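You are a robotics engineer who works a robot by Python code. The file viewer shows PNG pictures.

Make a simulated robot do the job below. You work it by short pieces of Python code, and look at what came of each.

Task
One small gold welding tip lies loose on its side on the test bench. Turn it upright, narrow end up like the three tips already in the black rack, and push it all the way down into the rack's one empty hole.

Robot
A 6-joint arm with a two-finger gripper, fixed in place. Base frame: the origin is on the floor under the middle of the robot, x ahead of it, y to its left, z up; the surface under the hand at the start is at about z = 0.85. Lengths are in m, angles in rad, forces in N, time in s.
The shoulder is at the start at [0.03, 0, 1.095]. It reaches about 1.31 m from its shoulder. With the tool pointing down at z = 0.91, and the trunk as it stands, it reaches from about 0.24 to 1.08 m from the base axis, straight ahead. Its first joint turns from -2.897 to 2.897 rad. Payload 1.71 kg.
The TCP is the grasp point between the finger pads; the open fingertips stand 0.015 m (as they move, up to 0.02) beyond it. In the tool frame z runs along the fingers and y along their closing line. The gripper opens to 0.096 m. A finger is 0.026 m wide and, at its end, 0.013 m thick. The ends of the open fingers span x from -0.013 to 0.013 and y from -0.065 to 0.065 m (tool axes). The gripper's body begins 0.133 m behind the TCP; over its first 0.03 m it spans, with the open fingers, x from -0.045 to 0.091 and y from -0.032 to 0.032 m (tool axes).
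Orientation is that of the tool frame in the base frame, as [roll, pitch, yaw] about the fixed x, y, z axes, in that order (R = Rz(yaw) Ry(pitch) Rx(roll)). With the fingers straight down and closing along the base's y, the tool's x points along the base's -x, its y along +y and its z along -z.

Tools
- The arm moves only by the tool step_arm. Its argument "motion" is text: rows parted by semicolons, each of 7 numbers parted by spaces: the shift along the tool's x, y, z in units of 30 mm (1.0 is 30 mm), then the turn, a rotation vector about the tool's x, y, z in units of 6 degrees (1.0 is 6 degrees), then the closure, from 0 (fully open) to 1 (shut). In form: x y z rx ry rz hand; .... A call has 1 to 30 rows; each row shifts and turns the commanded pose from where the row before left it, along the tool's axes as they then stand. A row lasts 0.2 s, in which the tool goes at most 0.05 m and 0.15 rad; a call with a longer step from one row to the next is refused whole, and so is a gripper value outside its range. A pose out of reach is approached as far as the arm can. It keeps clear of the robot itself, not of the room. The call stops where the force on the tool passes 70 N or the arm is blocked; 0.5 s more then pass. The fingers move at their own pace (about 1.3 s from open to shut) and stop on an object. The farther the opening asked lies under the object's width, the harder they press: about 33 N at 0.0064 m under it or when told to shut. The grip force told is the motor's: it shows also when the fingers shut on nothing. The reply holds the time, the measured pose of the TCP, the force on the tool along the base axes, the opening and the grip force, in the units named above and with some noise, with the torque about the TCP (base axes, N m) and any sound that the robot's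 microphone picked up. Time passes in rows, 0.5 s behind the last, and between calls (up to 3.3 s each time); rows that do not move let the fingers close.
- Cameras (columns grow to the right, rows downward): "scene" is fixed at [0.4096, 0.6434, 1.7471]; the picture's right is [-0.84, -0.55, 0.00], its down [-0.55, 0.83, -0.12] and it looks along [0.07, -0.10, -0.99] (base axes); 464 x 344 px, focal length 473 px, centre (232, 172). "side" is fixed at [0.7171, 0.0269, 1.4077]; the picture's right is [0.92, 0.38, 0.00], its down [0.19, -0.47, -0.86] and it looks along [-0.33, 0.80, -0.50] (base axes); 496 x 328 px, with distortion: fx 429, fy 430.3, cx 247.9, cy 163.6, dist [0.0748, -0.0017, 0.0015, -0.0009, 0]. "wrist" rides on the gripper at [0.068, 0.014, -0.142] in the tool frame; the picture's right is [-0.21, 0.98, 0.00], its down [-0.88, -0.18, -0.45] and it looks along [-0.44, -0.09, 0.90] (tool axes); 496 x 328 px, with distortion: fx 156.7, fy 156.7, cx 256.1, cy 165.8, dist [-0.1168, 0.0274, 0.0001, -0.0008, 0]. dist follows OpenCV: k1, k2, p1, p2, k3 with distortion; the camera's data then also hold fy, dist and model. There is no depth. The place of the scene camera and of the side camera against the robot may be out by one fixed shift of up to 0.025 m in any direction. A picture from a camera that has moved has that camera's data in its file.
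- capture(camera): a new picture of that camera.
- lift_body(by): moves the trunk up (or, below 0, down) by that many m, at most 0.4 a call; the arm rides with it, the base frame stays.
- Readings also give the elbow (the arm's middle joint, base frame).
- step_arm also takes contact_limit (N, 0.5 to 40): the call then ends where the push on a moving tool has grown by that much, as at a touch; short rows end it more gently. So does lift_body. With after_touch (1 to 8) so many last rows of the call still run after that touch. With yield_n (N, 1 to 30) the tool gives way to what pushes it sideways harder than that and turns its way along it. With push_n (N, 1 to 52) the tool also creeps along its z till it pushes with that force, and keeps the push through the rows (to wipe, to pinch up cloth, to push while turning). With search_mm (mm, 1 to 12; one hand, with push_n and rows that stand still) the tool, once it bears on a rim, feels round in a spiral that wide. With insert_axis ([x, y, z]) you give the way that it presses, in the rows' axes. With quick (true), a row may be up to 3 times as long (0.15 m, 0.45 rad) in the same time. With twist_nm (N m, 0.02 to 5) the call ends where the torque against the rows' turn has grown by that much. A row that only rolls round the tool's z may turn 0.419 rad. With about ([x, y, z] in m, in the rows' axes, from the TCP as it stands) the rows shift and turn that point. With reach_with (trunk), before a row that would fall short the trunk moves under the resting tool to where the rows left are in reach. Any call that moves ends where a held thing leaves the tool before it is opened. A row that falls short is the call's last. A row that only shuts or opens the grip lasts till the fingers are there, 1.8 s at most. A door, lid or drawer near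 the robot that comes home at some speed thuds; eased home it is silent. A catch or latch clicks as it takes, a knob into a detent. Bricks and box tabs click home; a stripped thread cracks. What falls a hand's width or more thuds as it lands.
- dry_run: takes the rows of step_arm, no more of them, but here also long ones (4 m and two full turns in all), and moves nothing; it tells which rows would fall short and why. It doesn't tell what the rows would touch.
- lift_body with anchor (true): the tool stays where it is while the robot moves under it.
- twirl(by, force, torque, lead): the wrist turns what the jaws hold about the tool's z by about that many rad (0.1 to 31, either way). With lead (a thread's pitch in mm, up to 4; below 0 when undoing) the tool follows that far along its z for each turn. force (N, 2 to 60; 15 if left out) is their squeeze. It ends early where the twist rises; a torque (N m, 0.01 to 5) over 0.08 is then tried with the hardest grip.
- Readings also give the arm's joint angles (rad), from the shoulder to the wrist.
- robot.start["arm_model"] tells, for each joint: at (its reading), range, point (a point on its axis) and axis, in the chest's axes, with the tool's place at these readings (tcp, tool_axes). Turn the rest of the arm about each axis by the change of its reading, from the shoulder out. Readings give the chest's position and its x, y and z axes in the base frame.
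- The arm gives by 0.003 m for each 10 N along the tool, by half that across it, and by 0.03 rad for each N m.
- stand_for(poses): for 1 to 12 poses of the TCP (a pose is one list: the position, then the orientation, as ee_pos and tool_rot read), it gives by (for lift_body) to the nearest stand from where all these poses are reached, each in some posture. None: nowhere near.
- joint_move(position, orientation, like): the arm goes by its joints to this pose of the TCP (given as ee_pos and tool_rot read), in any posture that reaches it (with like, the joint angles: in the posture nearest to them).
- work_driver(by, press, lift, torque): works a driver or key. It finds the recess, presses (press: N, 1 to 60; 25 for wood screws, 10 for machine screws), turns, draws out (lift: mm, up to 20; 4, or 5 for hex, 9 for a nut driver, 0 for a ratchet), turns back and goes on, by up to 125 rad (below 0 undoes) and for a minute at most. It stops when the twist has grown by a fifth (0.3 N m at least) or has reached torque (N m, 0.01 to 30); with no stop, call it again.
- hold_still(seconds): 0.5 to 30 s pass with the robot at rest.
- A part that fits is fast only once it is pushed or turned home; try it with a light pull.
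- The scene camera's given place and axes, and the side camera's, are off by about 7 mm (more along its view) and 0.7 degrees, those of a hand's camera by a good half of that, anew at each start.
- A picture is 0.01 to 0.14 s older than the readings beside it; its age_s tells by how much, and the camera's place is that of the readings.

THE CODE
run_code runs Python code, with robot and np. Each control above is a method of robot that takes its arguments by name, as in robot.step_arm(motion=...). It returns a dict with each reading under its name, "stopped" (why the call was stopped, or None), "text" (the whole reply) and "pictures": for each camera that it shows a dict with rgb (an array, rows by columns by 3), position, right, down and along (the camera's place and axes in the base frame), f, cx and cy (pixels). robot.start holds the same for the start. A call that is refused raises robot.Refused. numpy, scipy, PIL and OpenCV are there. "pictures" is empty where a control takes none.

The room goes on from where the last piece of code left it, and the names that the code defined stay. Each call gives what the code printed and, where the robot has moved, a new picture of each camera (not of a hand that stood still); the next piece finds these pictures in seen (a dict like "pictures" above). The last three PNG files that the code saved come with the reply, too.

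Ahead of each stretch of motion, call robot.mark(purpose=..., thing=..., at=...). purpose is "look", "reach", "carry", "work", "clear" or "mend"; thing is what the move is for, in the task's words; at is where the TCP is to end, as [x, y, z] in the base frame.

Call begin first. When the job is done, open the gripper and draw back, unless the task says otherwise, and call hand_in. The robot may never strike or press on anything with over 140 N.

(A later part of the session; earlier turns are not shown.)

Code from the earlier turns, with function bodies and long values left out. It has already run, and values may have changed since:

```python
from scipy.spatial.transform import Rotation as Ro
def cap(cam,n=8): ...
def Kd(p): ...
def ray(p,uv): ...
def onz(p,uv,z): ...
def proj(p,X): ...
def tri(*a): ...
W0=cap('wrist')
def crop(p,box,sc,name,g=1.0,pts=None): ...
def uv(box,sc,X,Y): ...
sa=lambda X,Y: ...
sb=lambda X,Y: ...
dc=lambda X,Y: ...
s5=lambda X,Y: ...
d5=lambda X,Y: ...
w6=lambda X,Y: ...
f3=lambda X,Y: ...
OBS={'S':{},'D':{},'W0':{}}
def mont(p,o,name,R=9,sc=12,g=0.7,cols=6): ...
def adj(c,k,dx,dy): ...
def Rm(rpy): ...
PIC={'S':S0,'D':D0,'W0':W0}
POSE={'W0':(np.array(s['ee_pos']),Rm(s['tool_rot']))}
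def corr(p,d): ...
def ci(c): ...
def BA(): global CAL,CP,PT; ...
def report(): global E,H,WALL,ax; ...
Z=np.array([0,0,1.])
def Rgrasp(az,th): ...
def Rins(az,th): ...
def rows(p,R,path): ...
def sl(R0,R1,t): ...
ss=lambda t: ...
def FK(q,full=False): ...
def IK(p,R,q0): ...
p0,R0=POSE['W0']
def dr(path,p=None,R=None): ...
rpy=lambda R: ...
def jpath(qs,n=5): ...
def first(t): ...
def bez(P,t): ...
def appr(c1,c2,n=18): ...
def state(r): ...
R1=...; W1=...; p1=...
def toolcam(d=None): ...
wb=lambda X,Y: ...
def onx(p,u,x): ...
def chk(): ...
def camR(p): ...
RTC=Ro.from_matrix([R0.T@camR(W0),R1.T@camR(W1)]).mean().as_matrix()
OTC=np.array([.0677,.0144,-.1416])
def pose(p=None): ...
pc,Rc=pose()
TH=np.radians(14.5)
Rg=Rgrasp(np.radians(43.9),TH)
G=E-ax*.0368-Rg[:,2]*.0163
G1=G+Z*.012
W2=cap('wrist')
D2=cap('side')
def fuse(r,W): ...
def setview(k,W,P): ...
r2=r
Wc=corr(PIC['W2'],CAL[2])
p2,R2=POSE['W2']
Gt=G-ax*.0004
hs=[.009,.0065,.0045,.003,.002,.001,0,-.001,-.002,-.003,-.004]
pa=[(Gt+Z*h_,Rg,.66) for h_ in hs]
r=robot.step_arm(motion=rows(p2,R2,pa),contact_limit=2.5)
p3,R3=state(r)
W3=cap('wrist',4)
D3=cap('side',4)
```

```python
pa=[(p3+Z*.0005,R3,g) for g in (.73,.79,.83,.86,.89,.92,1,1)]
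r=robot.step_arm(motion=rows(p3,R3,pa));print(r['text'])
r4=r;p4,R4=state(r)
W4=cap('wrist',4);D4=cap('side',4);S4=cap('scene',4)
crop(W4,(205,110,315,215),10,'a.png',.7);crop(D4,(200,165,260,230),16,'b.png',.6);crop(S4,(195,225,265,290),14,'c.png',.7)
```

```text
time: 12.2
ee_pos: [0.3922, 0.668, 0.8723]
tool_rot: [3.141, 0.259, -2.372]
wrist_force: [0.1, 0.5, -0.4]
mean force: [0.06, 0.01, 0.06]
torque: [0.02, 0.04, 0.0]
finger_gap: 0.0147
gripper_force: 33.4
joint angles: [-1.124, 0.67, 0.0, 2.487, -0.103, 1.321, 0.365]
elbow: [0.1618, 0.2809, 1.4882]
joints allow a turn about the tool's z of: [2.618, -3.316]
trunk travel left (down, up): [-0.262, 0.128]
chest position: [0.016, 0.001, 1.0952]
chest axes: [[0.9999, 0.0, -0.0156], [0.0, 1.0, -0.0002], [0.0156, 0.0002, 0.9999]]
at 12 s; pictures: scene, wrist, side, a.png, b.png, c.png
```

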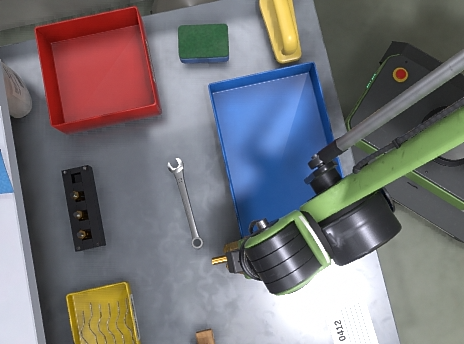

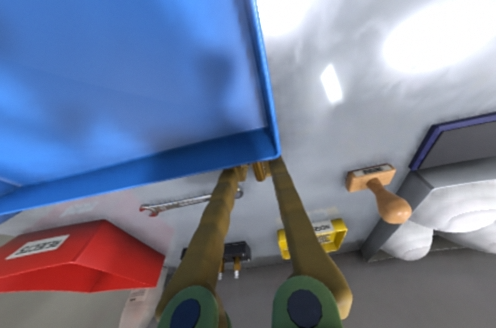

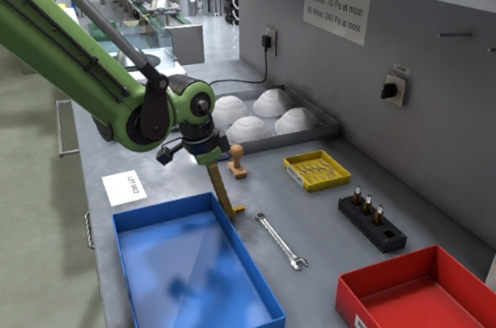

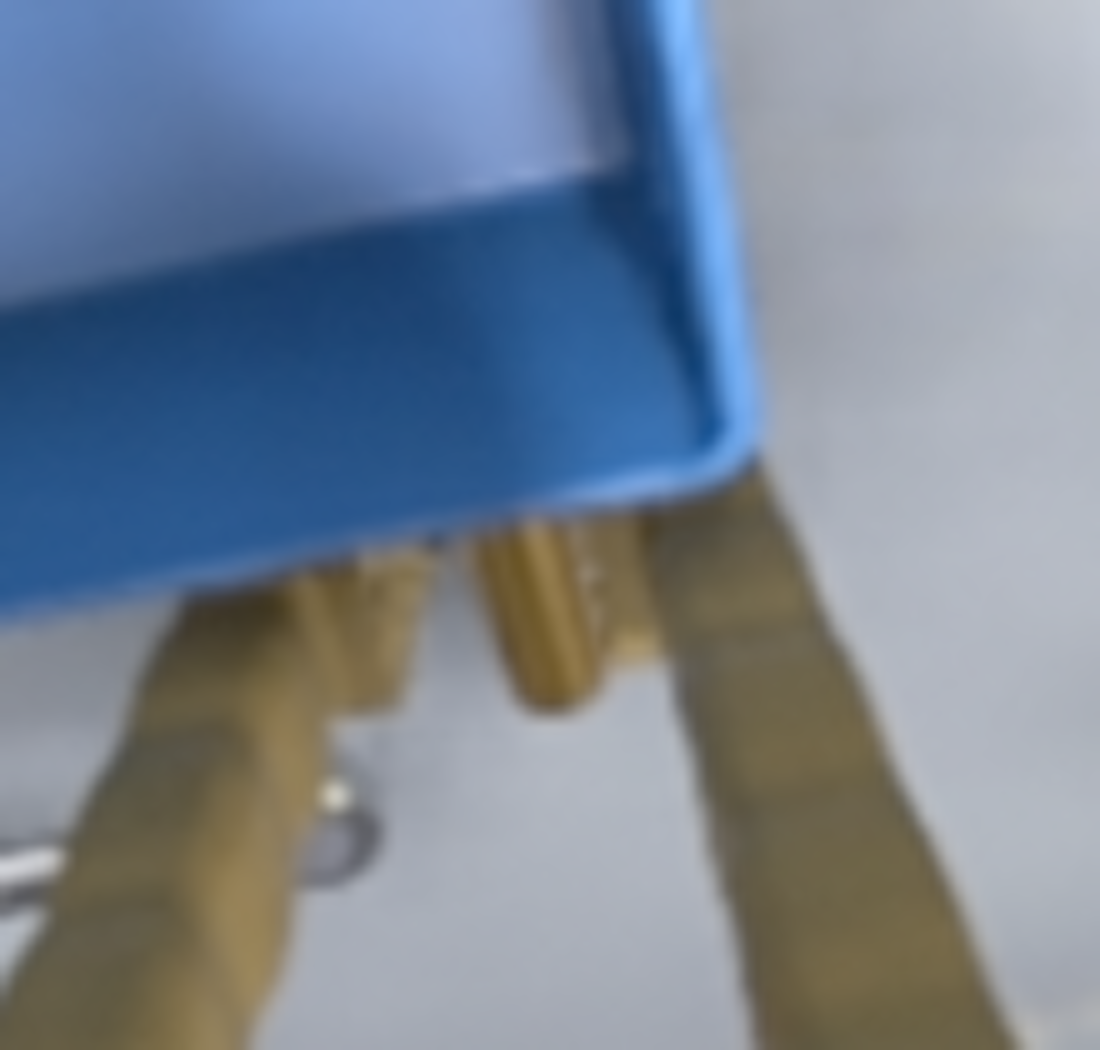

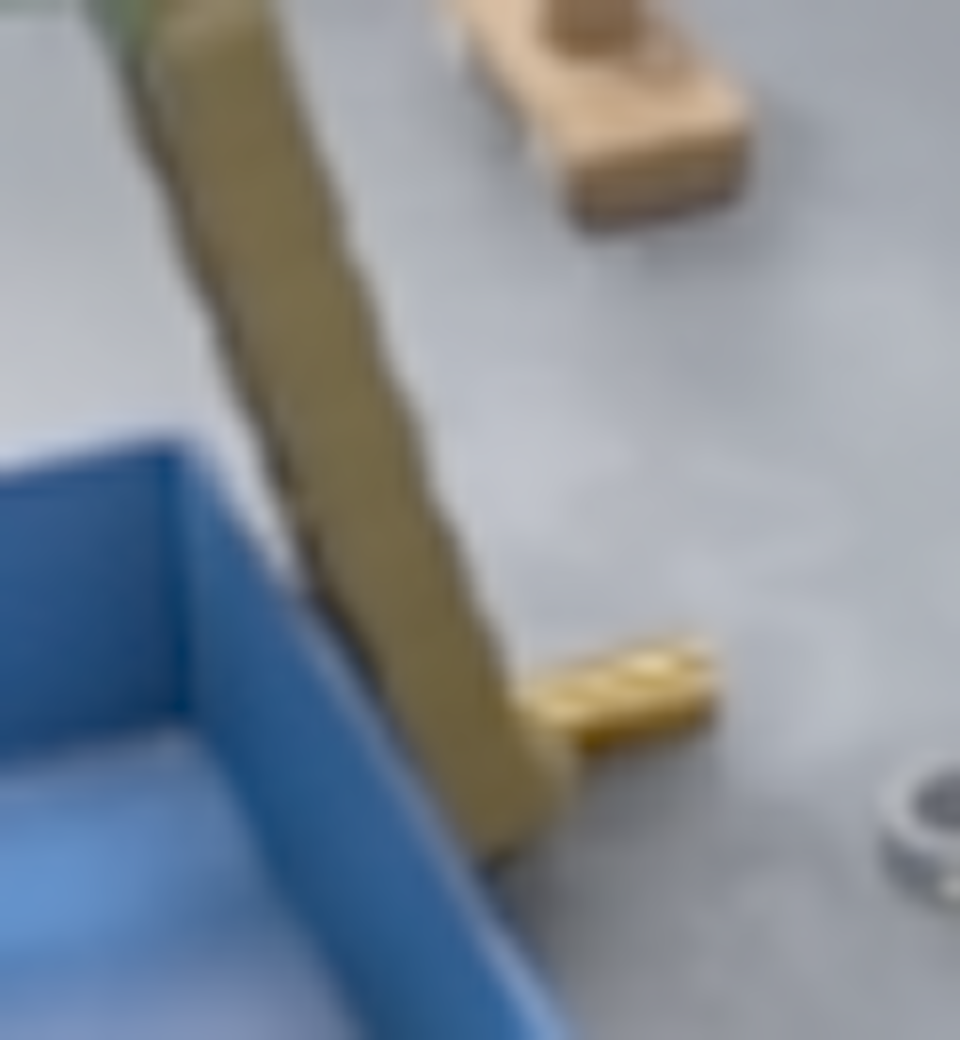

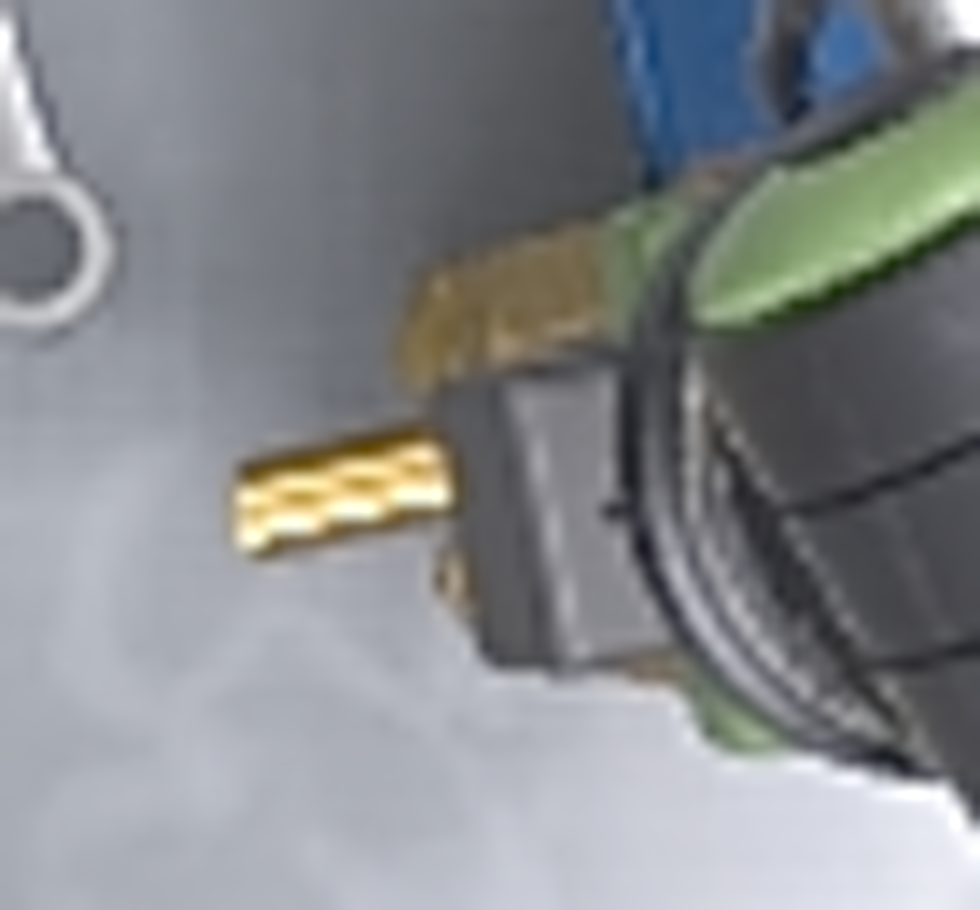

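```python
p4=(p3+Z*.0005+p4)/2;R4=sl(R3,R4,.4)
Eb=E.copy();Eb[2]=.8565
Et=R4.T@(Eb-p4);nt=R4.T@(-ax);print(Et,nt)
bv=np.cross(Z,ax)
L1=p4+ax*.045-bv*.01+Z*.055
pa=[(bez([p4,p4+ax*.018+Z*.012,L1-Z*.02-ax*.012+bv*.006,L1],ss(t)),R4,1) for t in np.linspace(0,1,8)[1:]]
Ri=Rins(np.radians(45-21),np.arcsin(-nt[2]));HO=PT['hole'].copy()
Ih=HO+Z*.018-Ri@Et
robot.mark(purpose='carry',thing='gold welding tip',at=Ih.tolist())
r=robot.step_arm(motion=rows(p4,R4,pa));print(r['text'])
W5=cap('wrist');D5=cap('side');S5=cap('scene');p5,R5=fuse(r,W5);print(p5-L1)
T=toolcam()
tp=np.array([Et+nt*k for k in (0,.034,.047,.061)])
crop(W5,(205,110,315,215),10,'a.png',.7,pts=proj(T,tp));crop(D5,(220,145,280,210),16,'b.png',.6,pts=proj(CP['D'],p5+tp@R5.T));crop(S5,(165,225,235,290),14,'c.png',.7,pts=proj(CP['S'],p5+tp@R5.T))
```

```text
[-0.0358  0.0007  0.0255] [ 0.9675  0.0051 -0.2526]
time: 14.0
ee_pos: [0.432, 0.6928, 0.9269]
tool_rot: [3.14, 0.256, -2.372]
wrist_force: [-0.3, 0.0, -0.5]
torque: [0.01, 0.0, 0.04]
finger_gap: 0.0147
gripper_force: 33.0
joint angles: [-1.089, 0.639, 0.0, 2.337, -0.094, 1.319, 0.33]
elbow: [0.1688, 0.2642, 1.4948]
joints allow a turn about the tool's z of: [2.618, -3.316]
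trunk travel left (down, up): [-0.262, 0.128]
chest position: [0.0161, 0.001, 1.0952]
chest axes: [[0.9999, 0.0, -0.0157], [0.0, 1.0, -0.0002], [0.0157, 0.0002, 0.9999]]
[ 0.0006  0.0008 -0.0005]
at 14 s; pictures: scene, wrist, side, a.png, b.png, c.png
```

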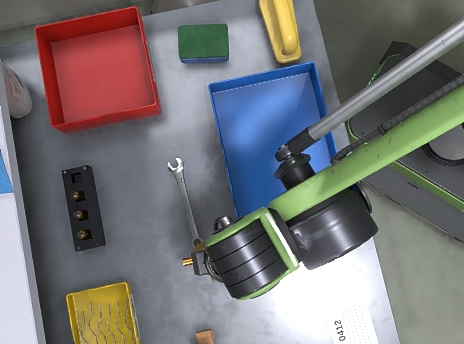

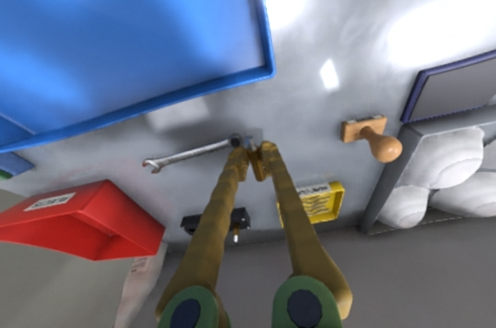

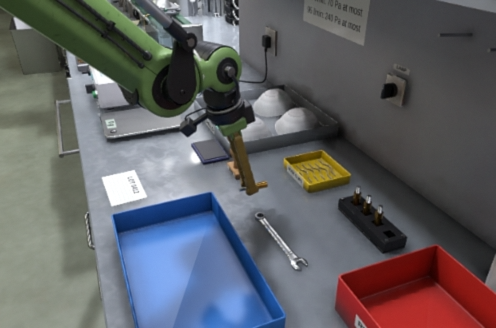

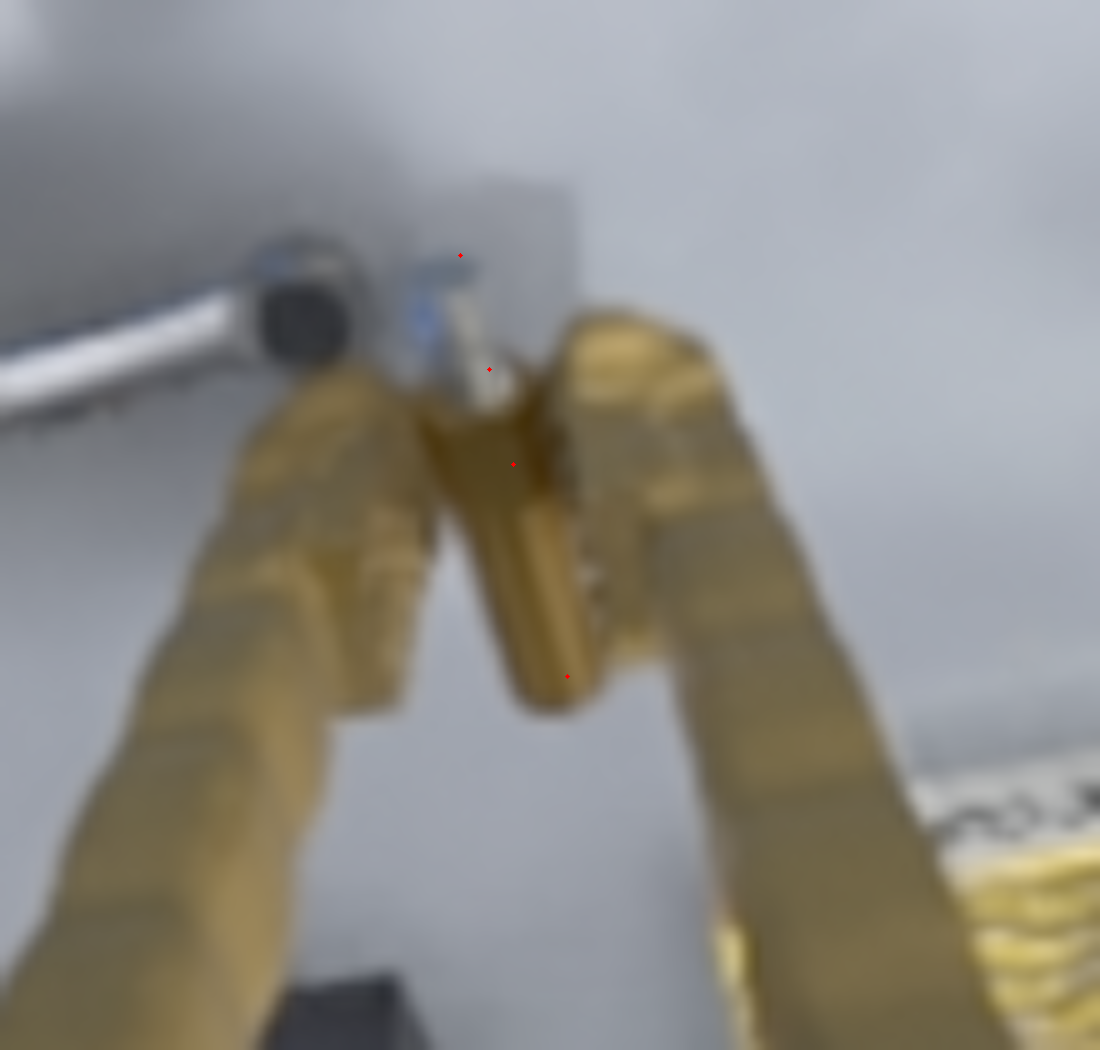

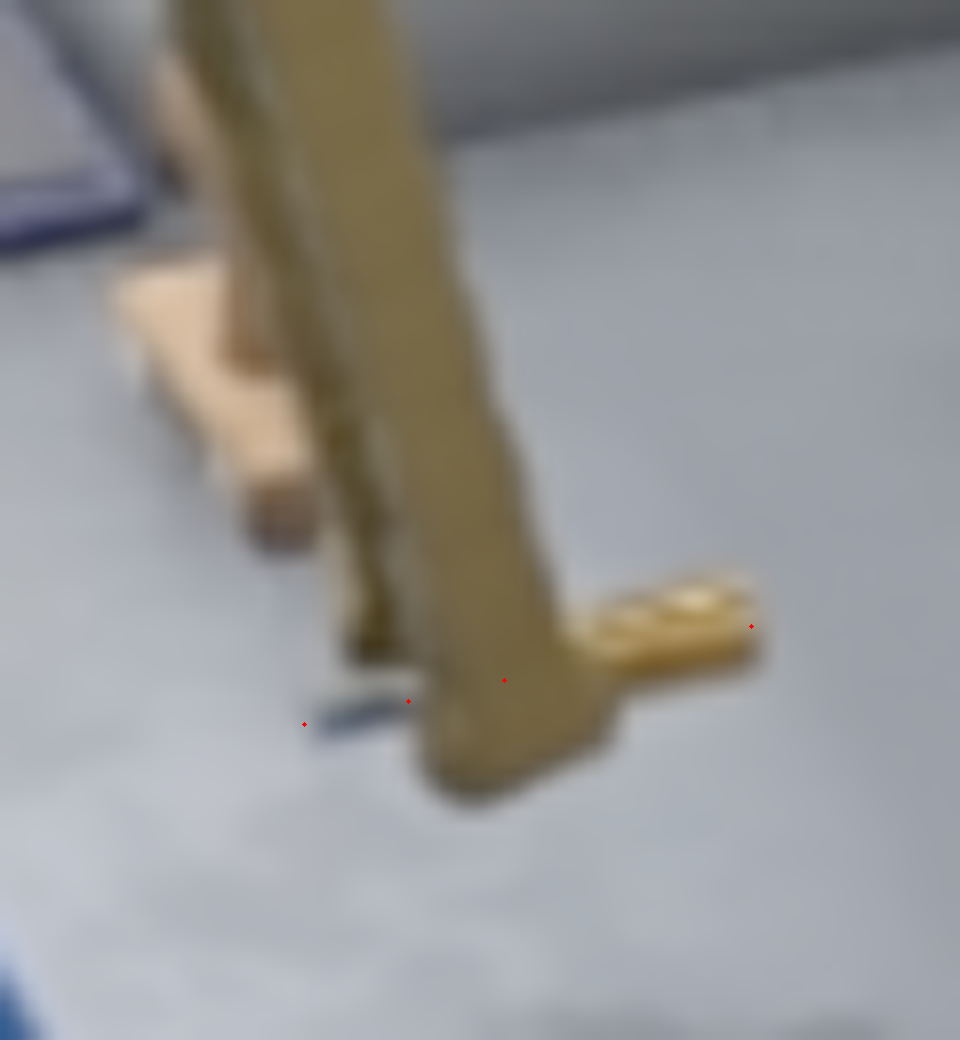

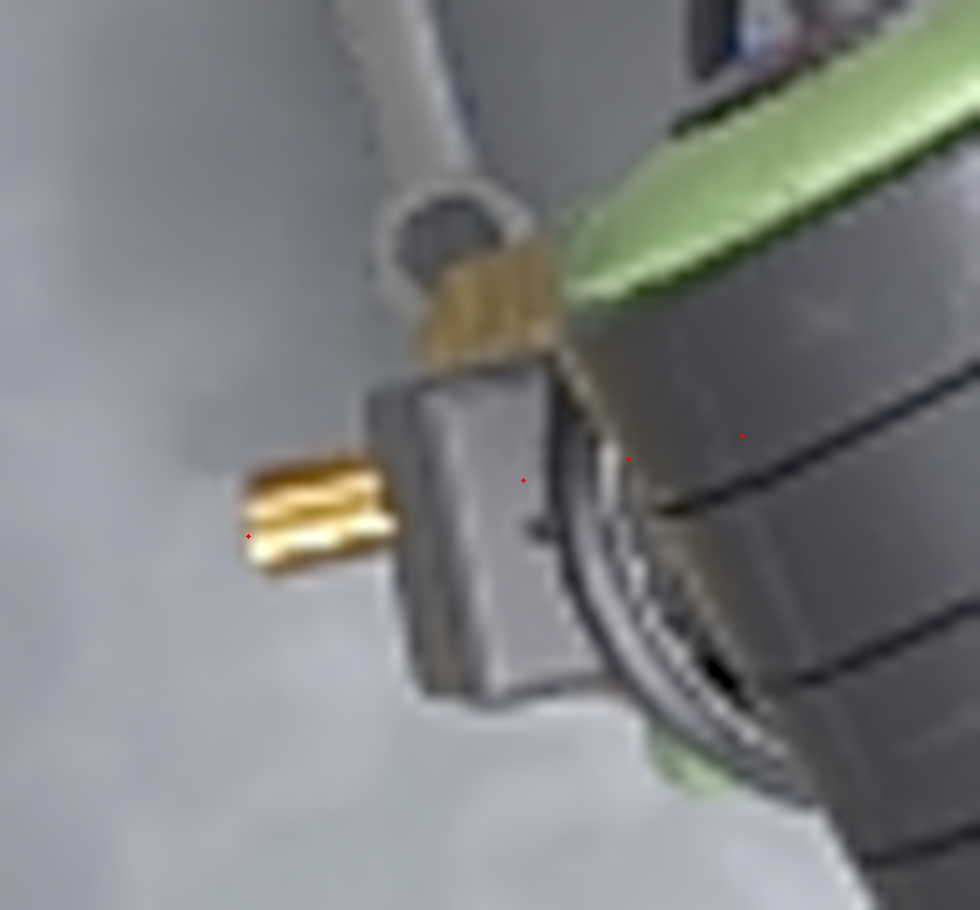

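```python
Et=np.array([-.0366,0,.0256]);nt=np.array([.9675,0,-.2526]);nt/=np.linalg.norm(nt)
Ih=HO+Z*.015-Ri@Et
def trap(n,k):
    v=np.minimum(np.minimum(np.arange(1,n+1),np.arange(n,0,-1))/k,1);return np.cumsum(v)/v.sum()
ts=trap(28,5);tr=np.r_[trap(26,4),1,1]
pa=[(bez([p5,p5+Z*.035+ax*.05-bv*.06,Ih+Z*.045-ax*.04,Ih],t),sl(R5,Ri,u),1) for t,u in zip(ts,tr)]
for q,Q,g in pa[::3]:
    print(q,'tip bottom',q+Q@Et,'wrist z %.3f'%(q-Q[:,2]*.252)[2])
t=dr(pa+[(Ih-Z*.04,Ri,1)],p5,R5);print(t)
if 'every row' in t:
    robot.mark(purpose='carry',thing='gold welding tip',at=Ih.tolist())
    r=robot.step_arm(motion=rows(p5,R5,pa));print(r['text']);r6=r
    W6=cap('wrist');D6=cap('side');S6=cap('scene');p6,R6=fuse(r,W6);print(p6-Ih,Ro.from_matrix(Ri.T@R6).as_rotvec())
    tp=np.array([Et+nt*k for k in (0,.034,.047,.060)]);setview('W6',W6,(p6,R6));Wc=corr(PIC['W6'],CAL[2])
    X=np.r_[p6+tp@R6.T,[HO,PT['top1'],PT['scrA'],PT['scrB']]]
    crop(W6,(175,110,315,235),8,'a.png',.5,pts=proj(Wc,X));crop(D6,(345,175,420,258),13,'b.png',.5,pts=proj(CP['D'],X));crop(S6,(45,150,115,220),14,'c.png',.5,pts=proj(CP['S'],X))
```

```text
[0.4341 0.6925 0.9275] tip bottom [0.4637 0.722  0.9118] wrist z 1.171
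[0.4531 0.6904 0.935 ] tip bottom [0.4784 0.7226 0.9172] wrist z 1.177
[0.489  0.6867 0.9457] tip bottom [0.5085 0.7205 0.924 ] wrist z 1.173
[0.5284 0.6834 0.9539] tip bottom [0.5426 0.7162 0.9272] wrist z 1.157
[0.5686 0.6809 0.959 ] tip bottom [0.579  0.7105 0.9272] wrist z 1.130
[0.6074 0.68   0.9606] tip bottom [0.6158 0.7044 0.9241] wrist z 1.097
[0.6423 0.6812 0.958 ] tip bottom [0.6508 0.6992 0.9181] wrist z 1.061
[0.6709 0.6851 0.9509] tip bottom [0.6817 0.6964 0.9091] wrist z 1.028
[0.6897 0.6917 0.9396] tip bottom [0.7035 0.6984 0.8977] wrist z 1.004
[0.695  0.6955 0.9333] tip bottom [0.7092 0.7018 0.8915] wrist z 0.997
every row is in reach
time: 20.0
ee_pos: [0.695, 0.694, 0.9322]
tool_rot: [3.137, -1.316, 0.419]
wrist_force: [0.1, 0.2, -0.4]
torque: [0.01, 0.0, -0.03]
finger_gap: 0.0147
gripper_force: 32.4
joint angles: [-0.951, 0.915, 0.0, 2.604, -1.124, 0.585, -1.958]
elbow: [0.2584, 0.322, 1.3989]
joints allow a turn about the tool's z of: [4.887, -0.873]
trunk travel left (down, up): [-0.262, 0.128]
chest position: [0.0162, 0.001, 1.0952]
chest axes: [[0.9999, 0.0, -0.0158], [0.0, 1.0, -0.0002], [0.0158, 0.0002, 0.9999]]
[-0.0004 -0.0014 -0.0012] [-0.0039  0.0007  0.0002]
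at 20 s; pictures: scene, wrist, side, a.png, b.png, c.png
```

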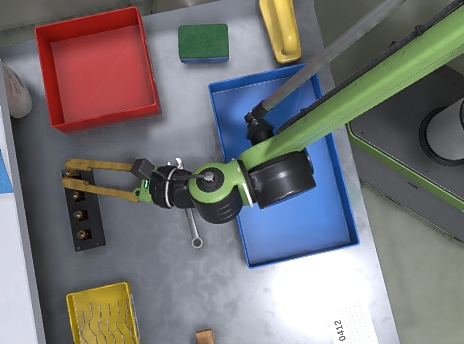

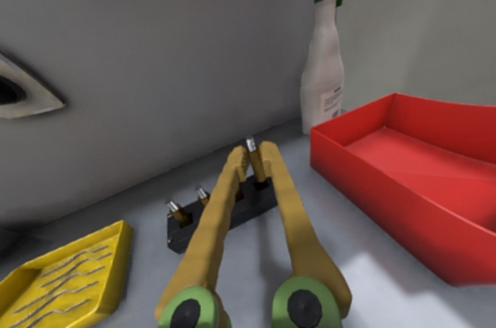

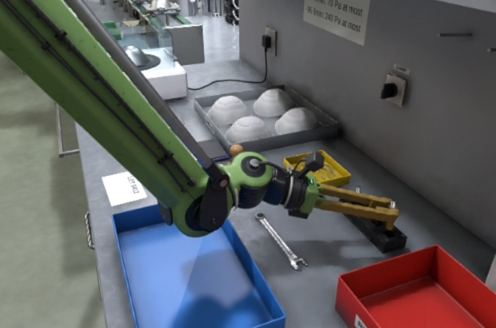

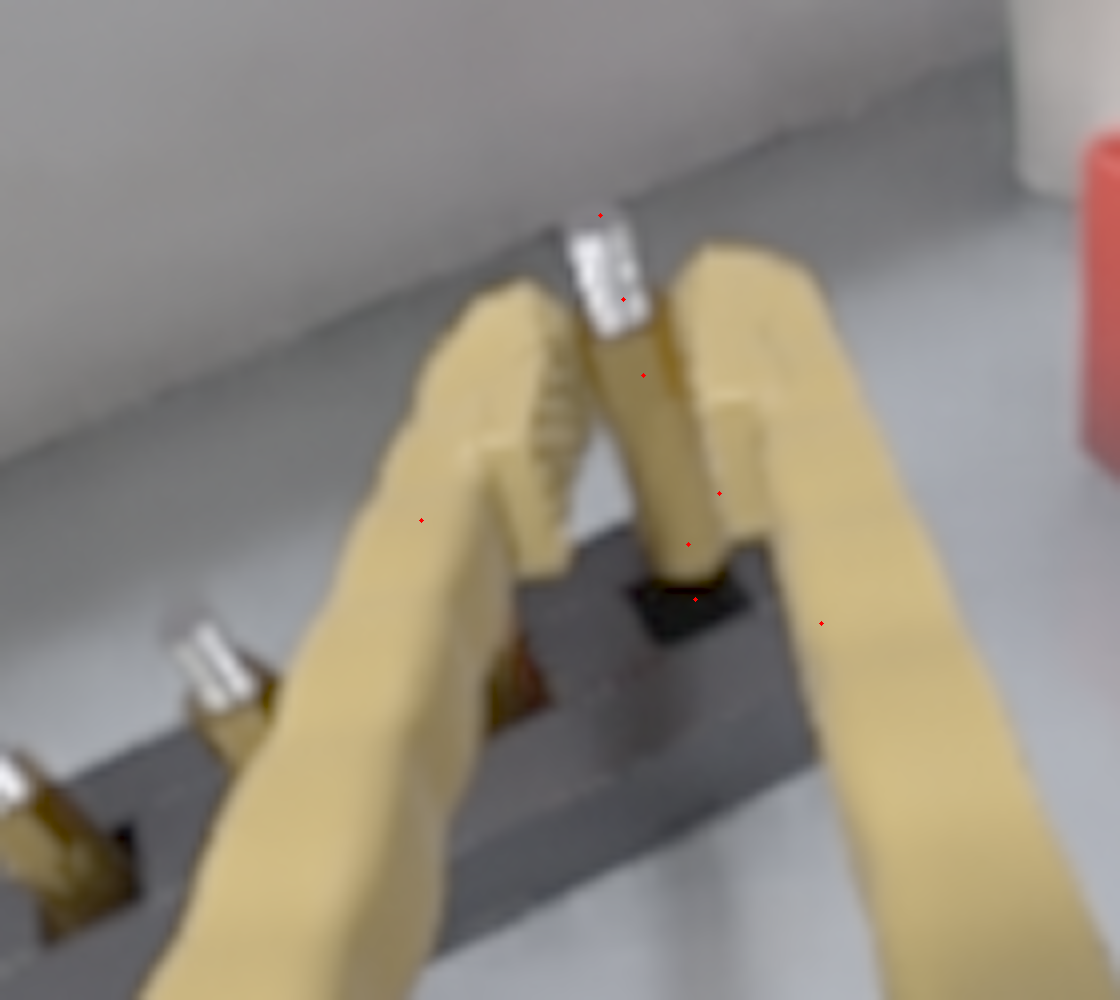

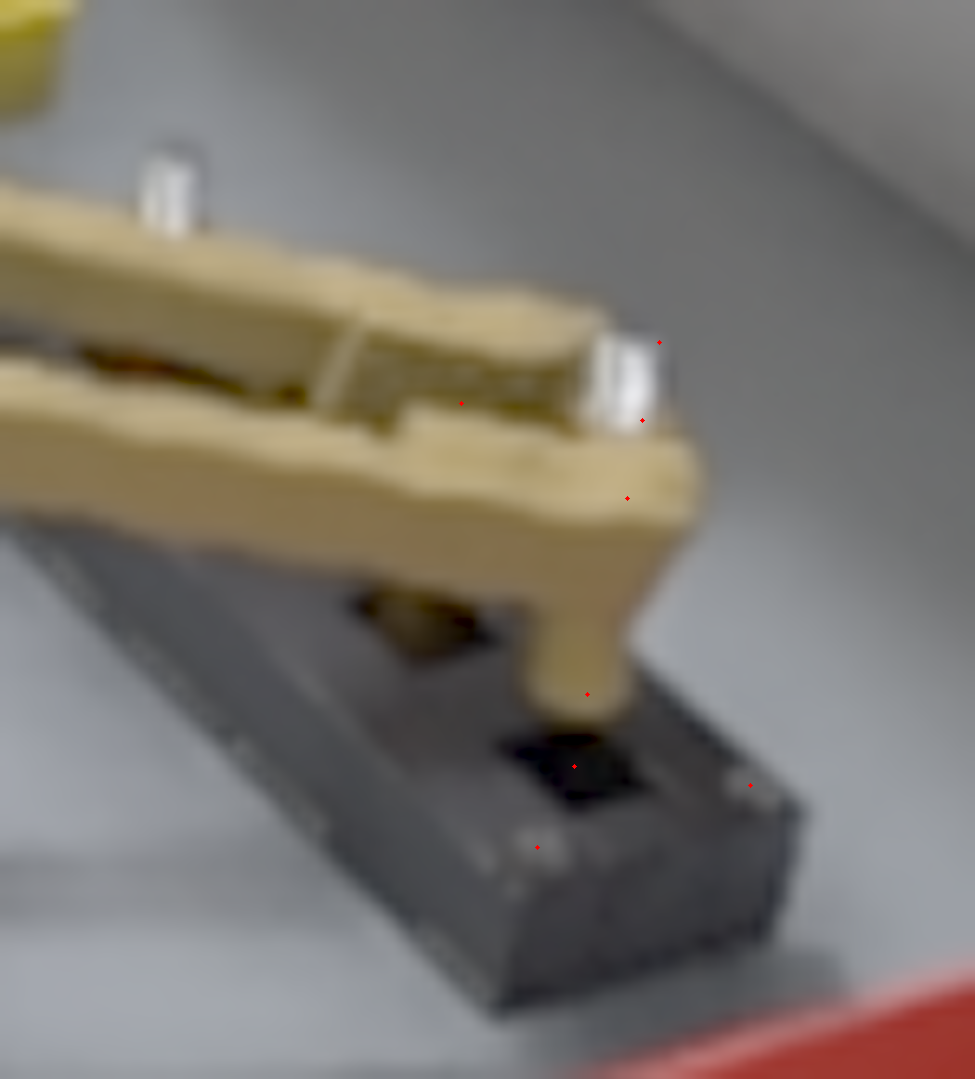

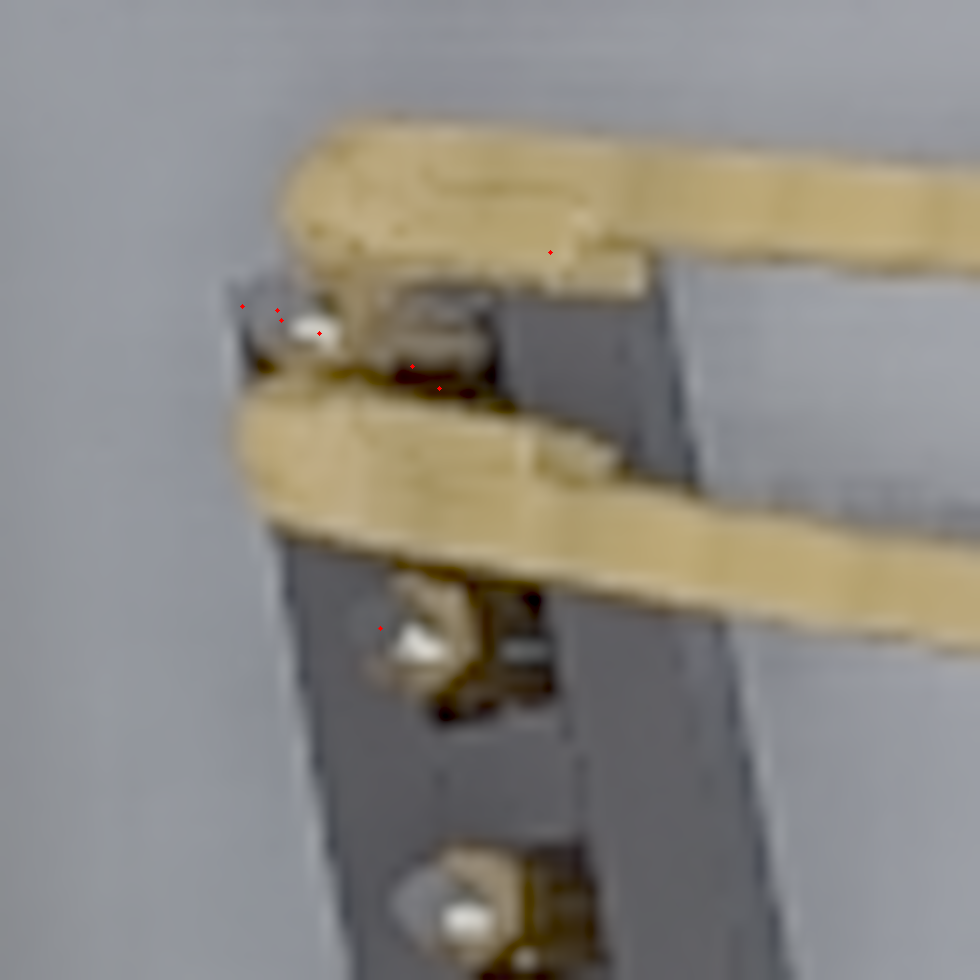

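```python
d6=lambda X,Y:uv((345,175),13,X,Y);s6=lambda X,Y:uv((45,150),14,X,Y);w8=lambda X,Y:uv((175,110),8,X,Y)
for nm,(a,b,c) in {'top':(s6(275,313),d6(634,333),w8(594,218)),'bot':(s6(445,350),d6(579,697),w8(686,545)),'hole':(OBS['S']['hole'],OBS['D']['hole'],w8(688,601))}.items():
    for lab,ob in (('SD',[(CP['S'],a),(CP['D'],b)]),('DW',[(Wc,c),(CP['D'],b)]),('SW',[(Wc,c),(CP['S'],a)]),('all',[(CP['S'],a),(CP['D'],b),(Wc,c)])):
        X,e=tri(*ob);d=X-HO;print(nm,lab,np.round(1000*np.array([d@ax,d@bv,d[2]]),1),np.round(np.array(e)*1000,1))
d=p6+R6@Et-HO;print('model',d@ax,d@bv,d[2])
crop(S6,(58,162,92,202),26,'a.png',.55);crop(D6,(372,192,408,244),20,'b.png',.6);crop(D6,(150,130,340,260),6,'c.png',.6)
```

```text
top SD [-5.   0.7 75. ] [0.5 0.5]
top DW [-4.2  0.7 75.2] [0.2 0.2]
top SW [-5.9  1.2 76.5] [0. 0.]
top all [-5.   0.7 75.4] [0.7 0.5 0.5]
bot SD [-5.2 -2.4 15.3] [1. 1.]
bot DW [-1.8 -0.5 13.6] [0.5 0.5]
bot SW [-7.7  0.  20.4] [0.9 0.9]
bot all [-4.4 -1.4 15.3] [1.7 1.1 1.8]
hole SD [ 0.1  0.1 -0.1] [0.3 0.3]
hole DW [ 1.2  0.9 -1. ] [0. 0.]
hole SW [-0.4  0.9  0.9] [0.4 0.4]
hole all [ 0.4  0.5 -0.3] [0.5 0.3 0.6]
model -0.001255329374491832 -0.000890197992791534 0.01378850317076974
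at 20 s; pictures: a.png, b.png, c.png
```

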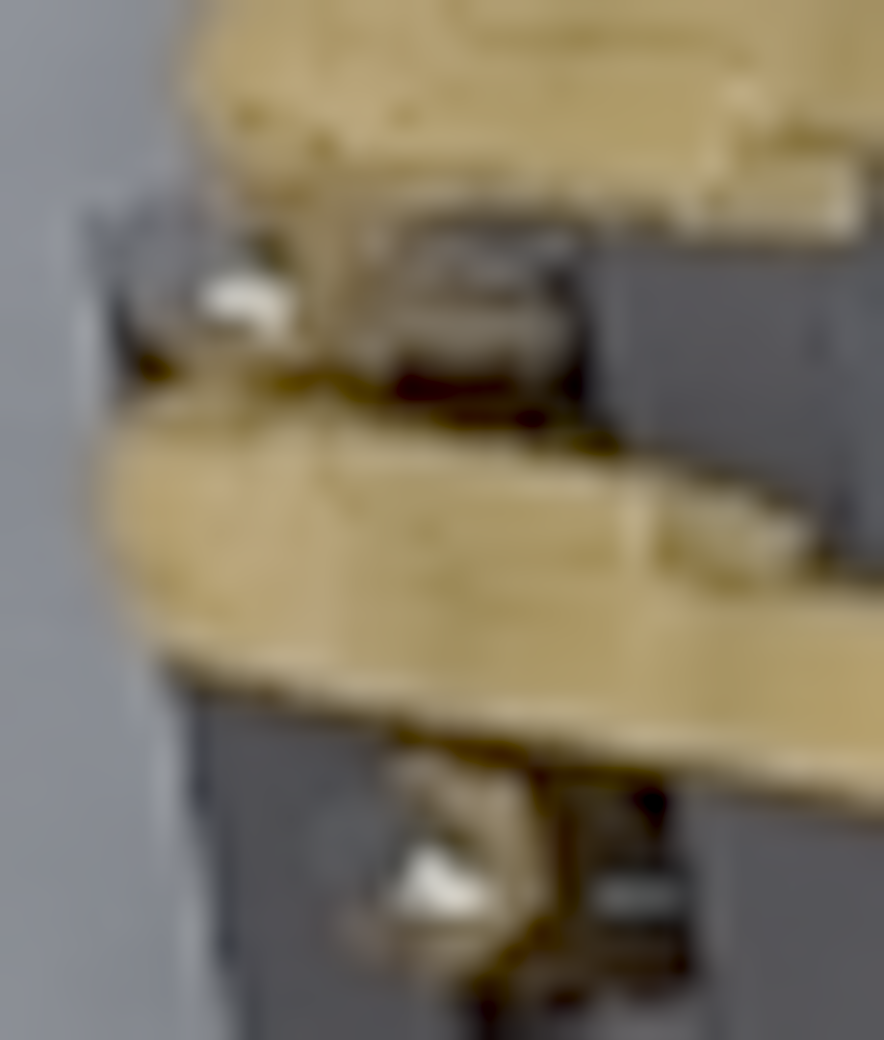

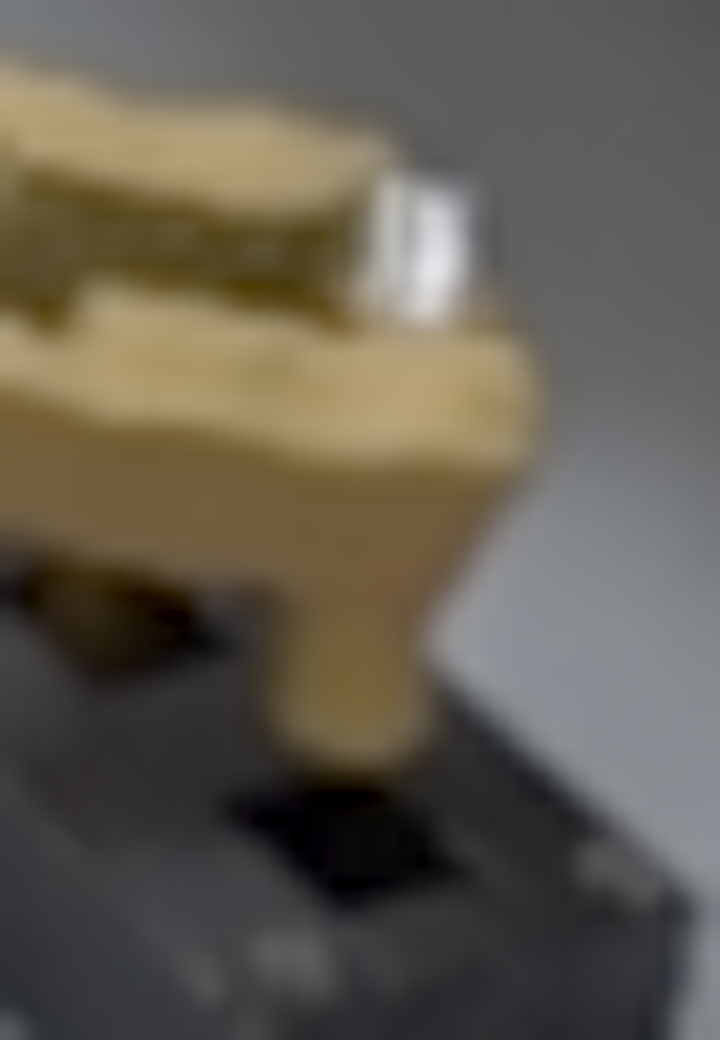

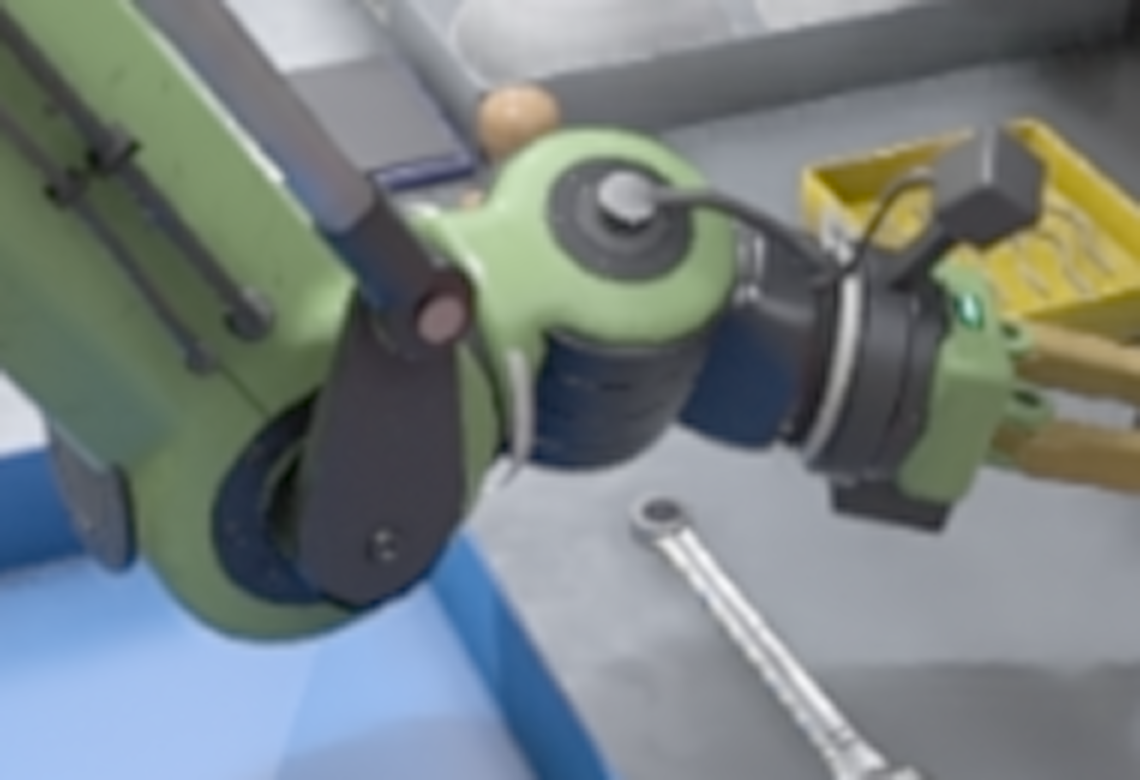

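```python
B6=p6+R6@Et
Rn=Ro.from_rotvec(bv*np.radians(1.5)+ax*np.radians(.8)).as_matrix()@R6
print((Rn@R6.T@Z)@ax,(Rn@R6.T@Z)@bv)
off=ax*.0032+bv*.0007
ds=[.001,.003,.006,.009,.012,.0145,.017,.020,.0235,.027,.030,.032,.0335,.035,.036,.037,.038,.039,.040]
fs=[.2,.55,.85,1]+[1]*15
pa=[]
for d_,f_ in zip(ds,fs):
    Q=sl(R6,Rn,f_);pa.append((B6+off*f_-Z*d_-Q@Et,Q,1))
robot.mark(purpose='work',thing='gold welding tip',at=pa[14][0].tolist())
r=robot.step_arm(motion=rows(p6,R6,pa),contact_limit=4);print(r['text']);r7=r
W7=cap('wrist');D7=cap('side');S7=cap('scene');p7,R7=fuse(r,W7);print('foot moved',p7+R7@Et-B6)
top0=2*PT['top1']-PT['top2'];top0[2]=PT['top1'][2]
crop(W7,(175,110,315,235),8,'a.png',.5);crop(D7,(345,175,420,258),13,'b.png',.5,pts=proj(CP['D'],[top0,PT['top1'],PT['top2']]));crop(S7,(45,150,115,220),14,'c.png',.5,pts=proj(CP['S'],[top0,PT['top1'],PT['top2']]))
```

```text
0.026176097722156472 -0.013960585451816802
time: 24.1
ee_pos: [0.6971, 0.6976, 0.8973]
tool_rot: [-3.135, -1.284, 0.409]
wrist_force: [0.1, 0.2, 0.7]
torque: [0.0, -0.01, 0.0]
finger_gap: 0.0147
gripper_force: 33.0
joint angles: [-0.948, 0.97, 0.0, 2.628, -1.072, 0.595, -2.0]
elbow: [0.2708, 0.3358, 1.3769]
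joints allow a turn about the tool's z of: [5.061, -0.873]
trunk travel left (down, up): [-0.263, 0.127]
chest position: [0.0161, 0.001, 1.0952]
chest axes: [[0.9999, 0.0, -0.0157], [0.0, 1.0, -0.0001], [0.0157, 0.0001, 0.9999]]
stopped in row 18: the force on the tool changed by as much as was asked; the commanded pose now lies on the row's line, as far along as the tool got
foot moved [ 0.001   0.003  -0.0357]
at 24 s; pictures: scene, wrist, side, a.png, b.png, c.png
```

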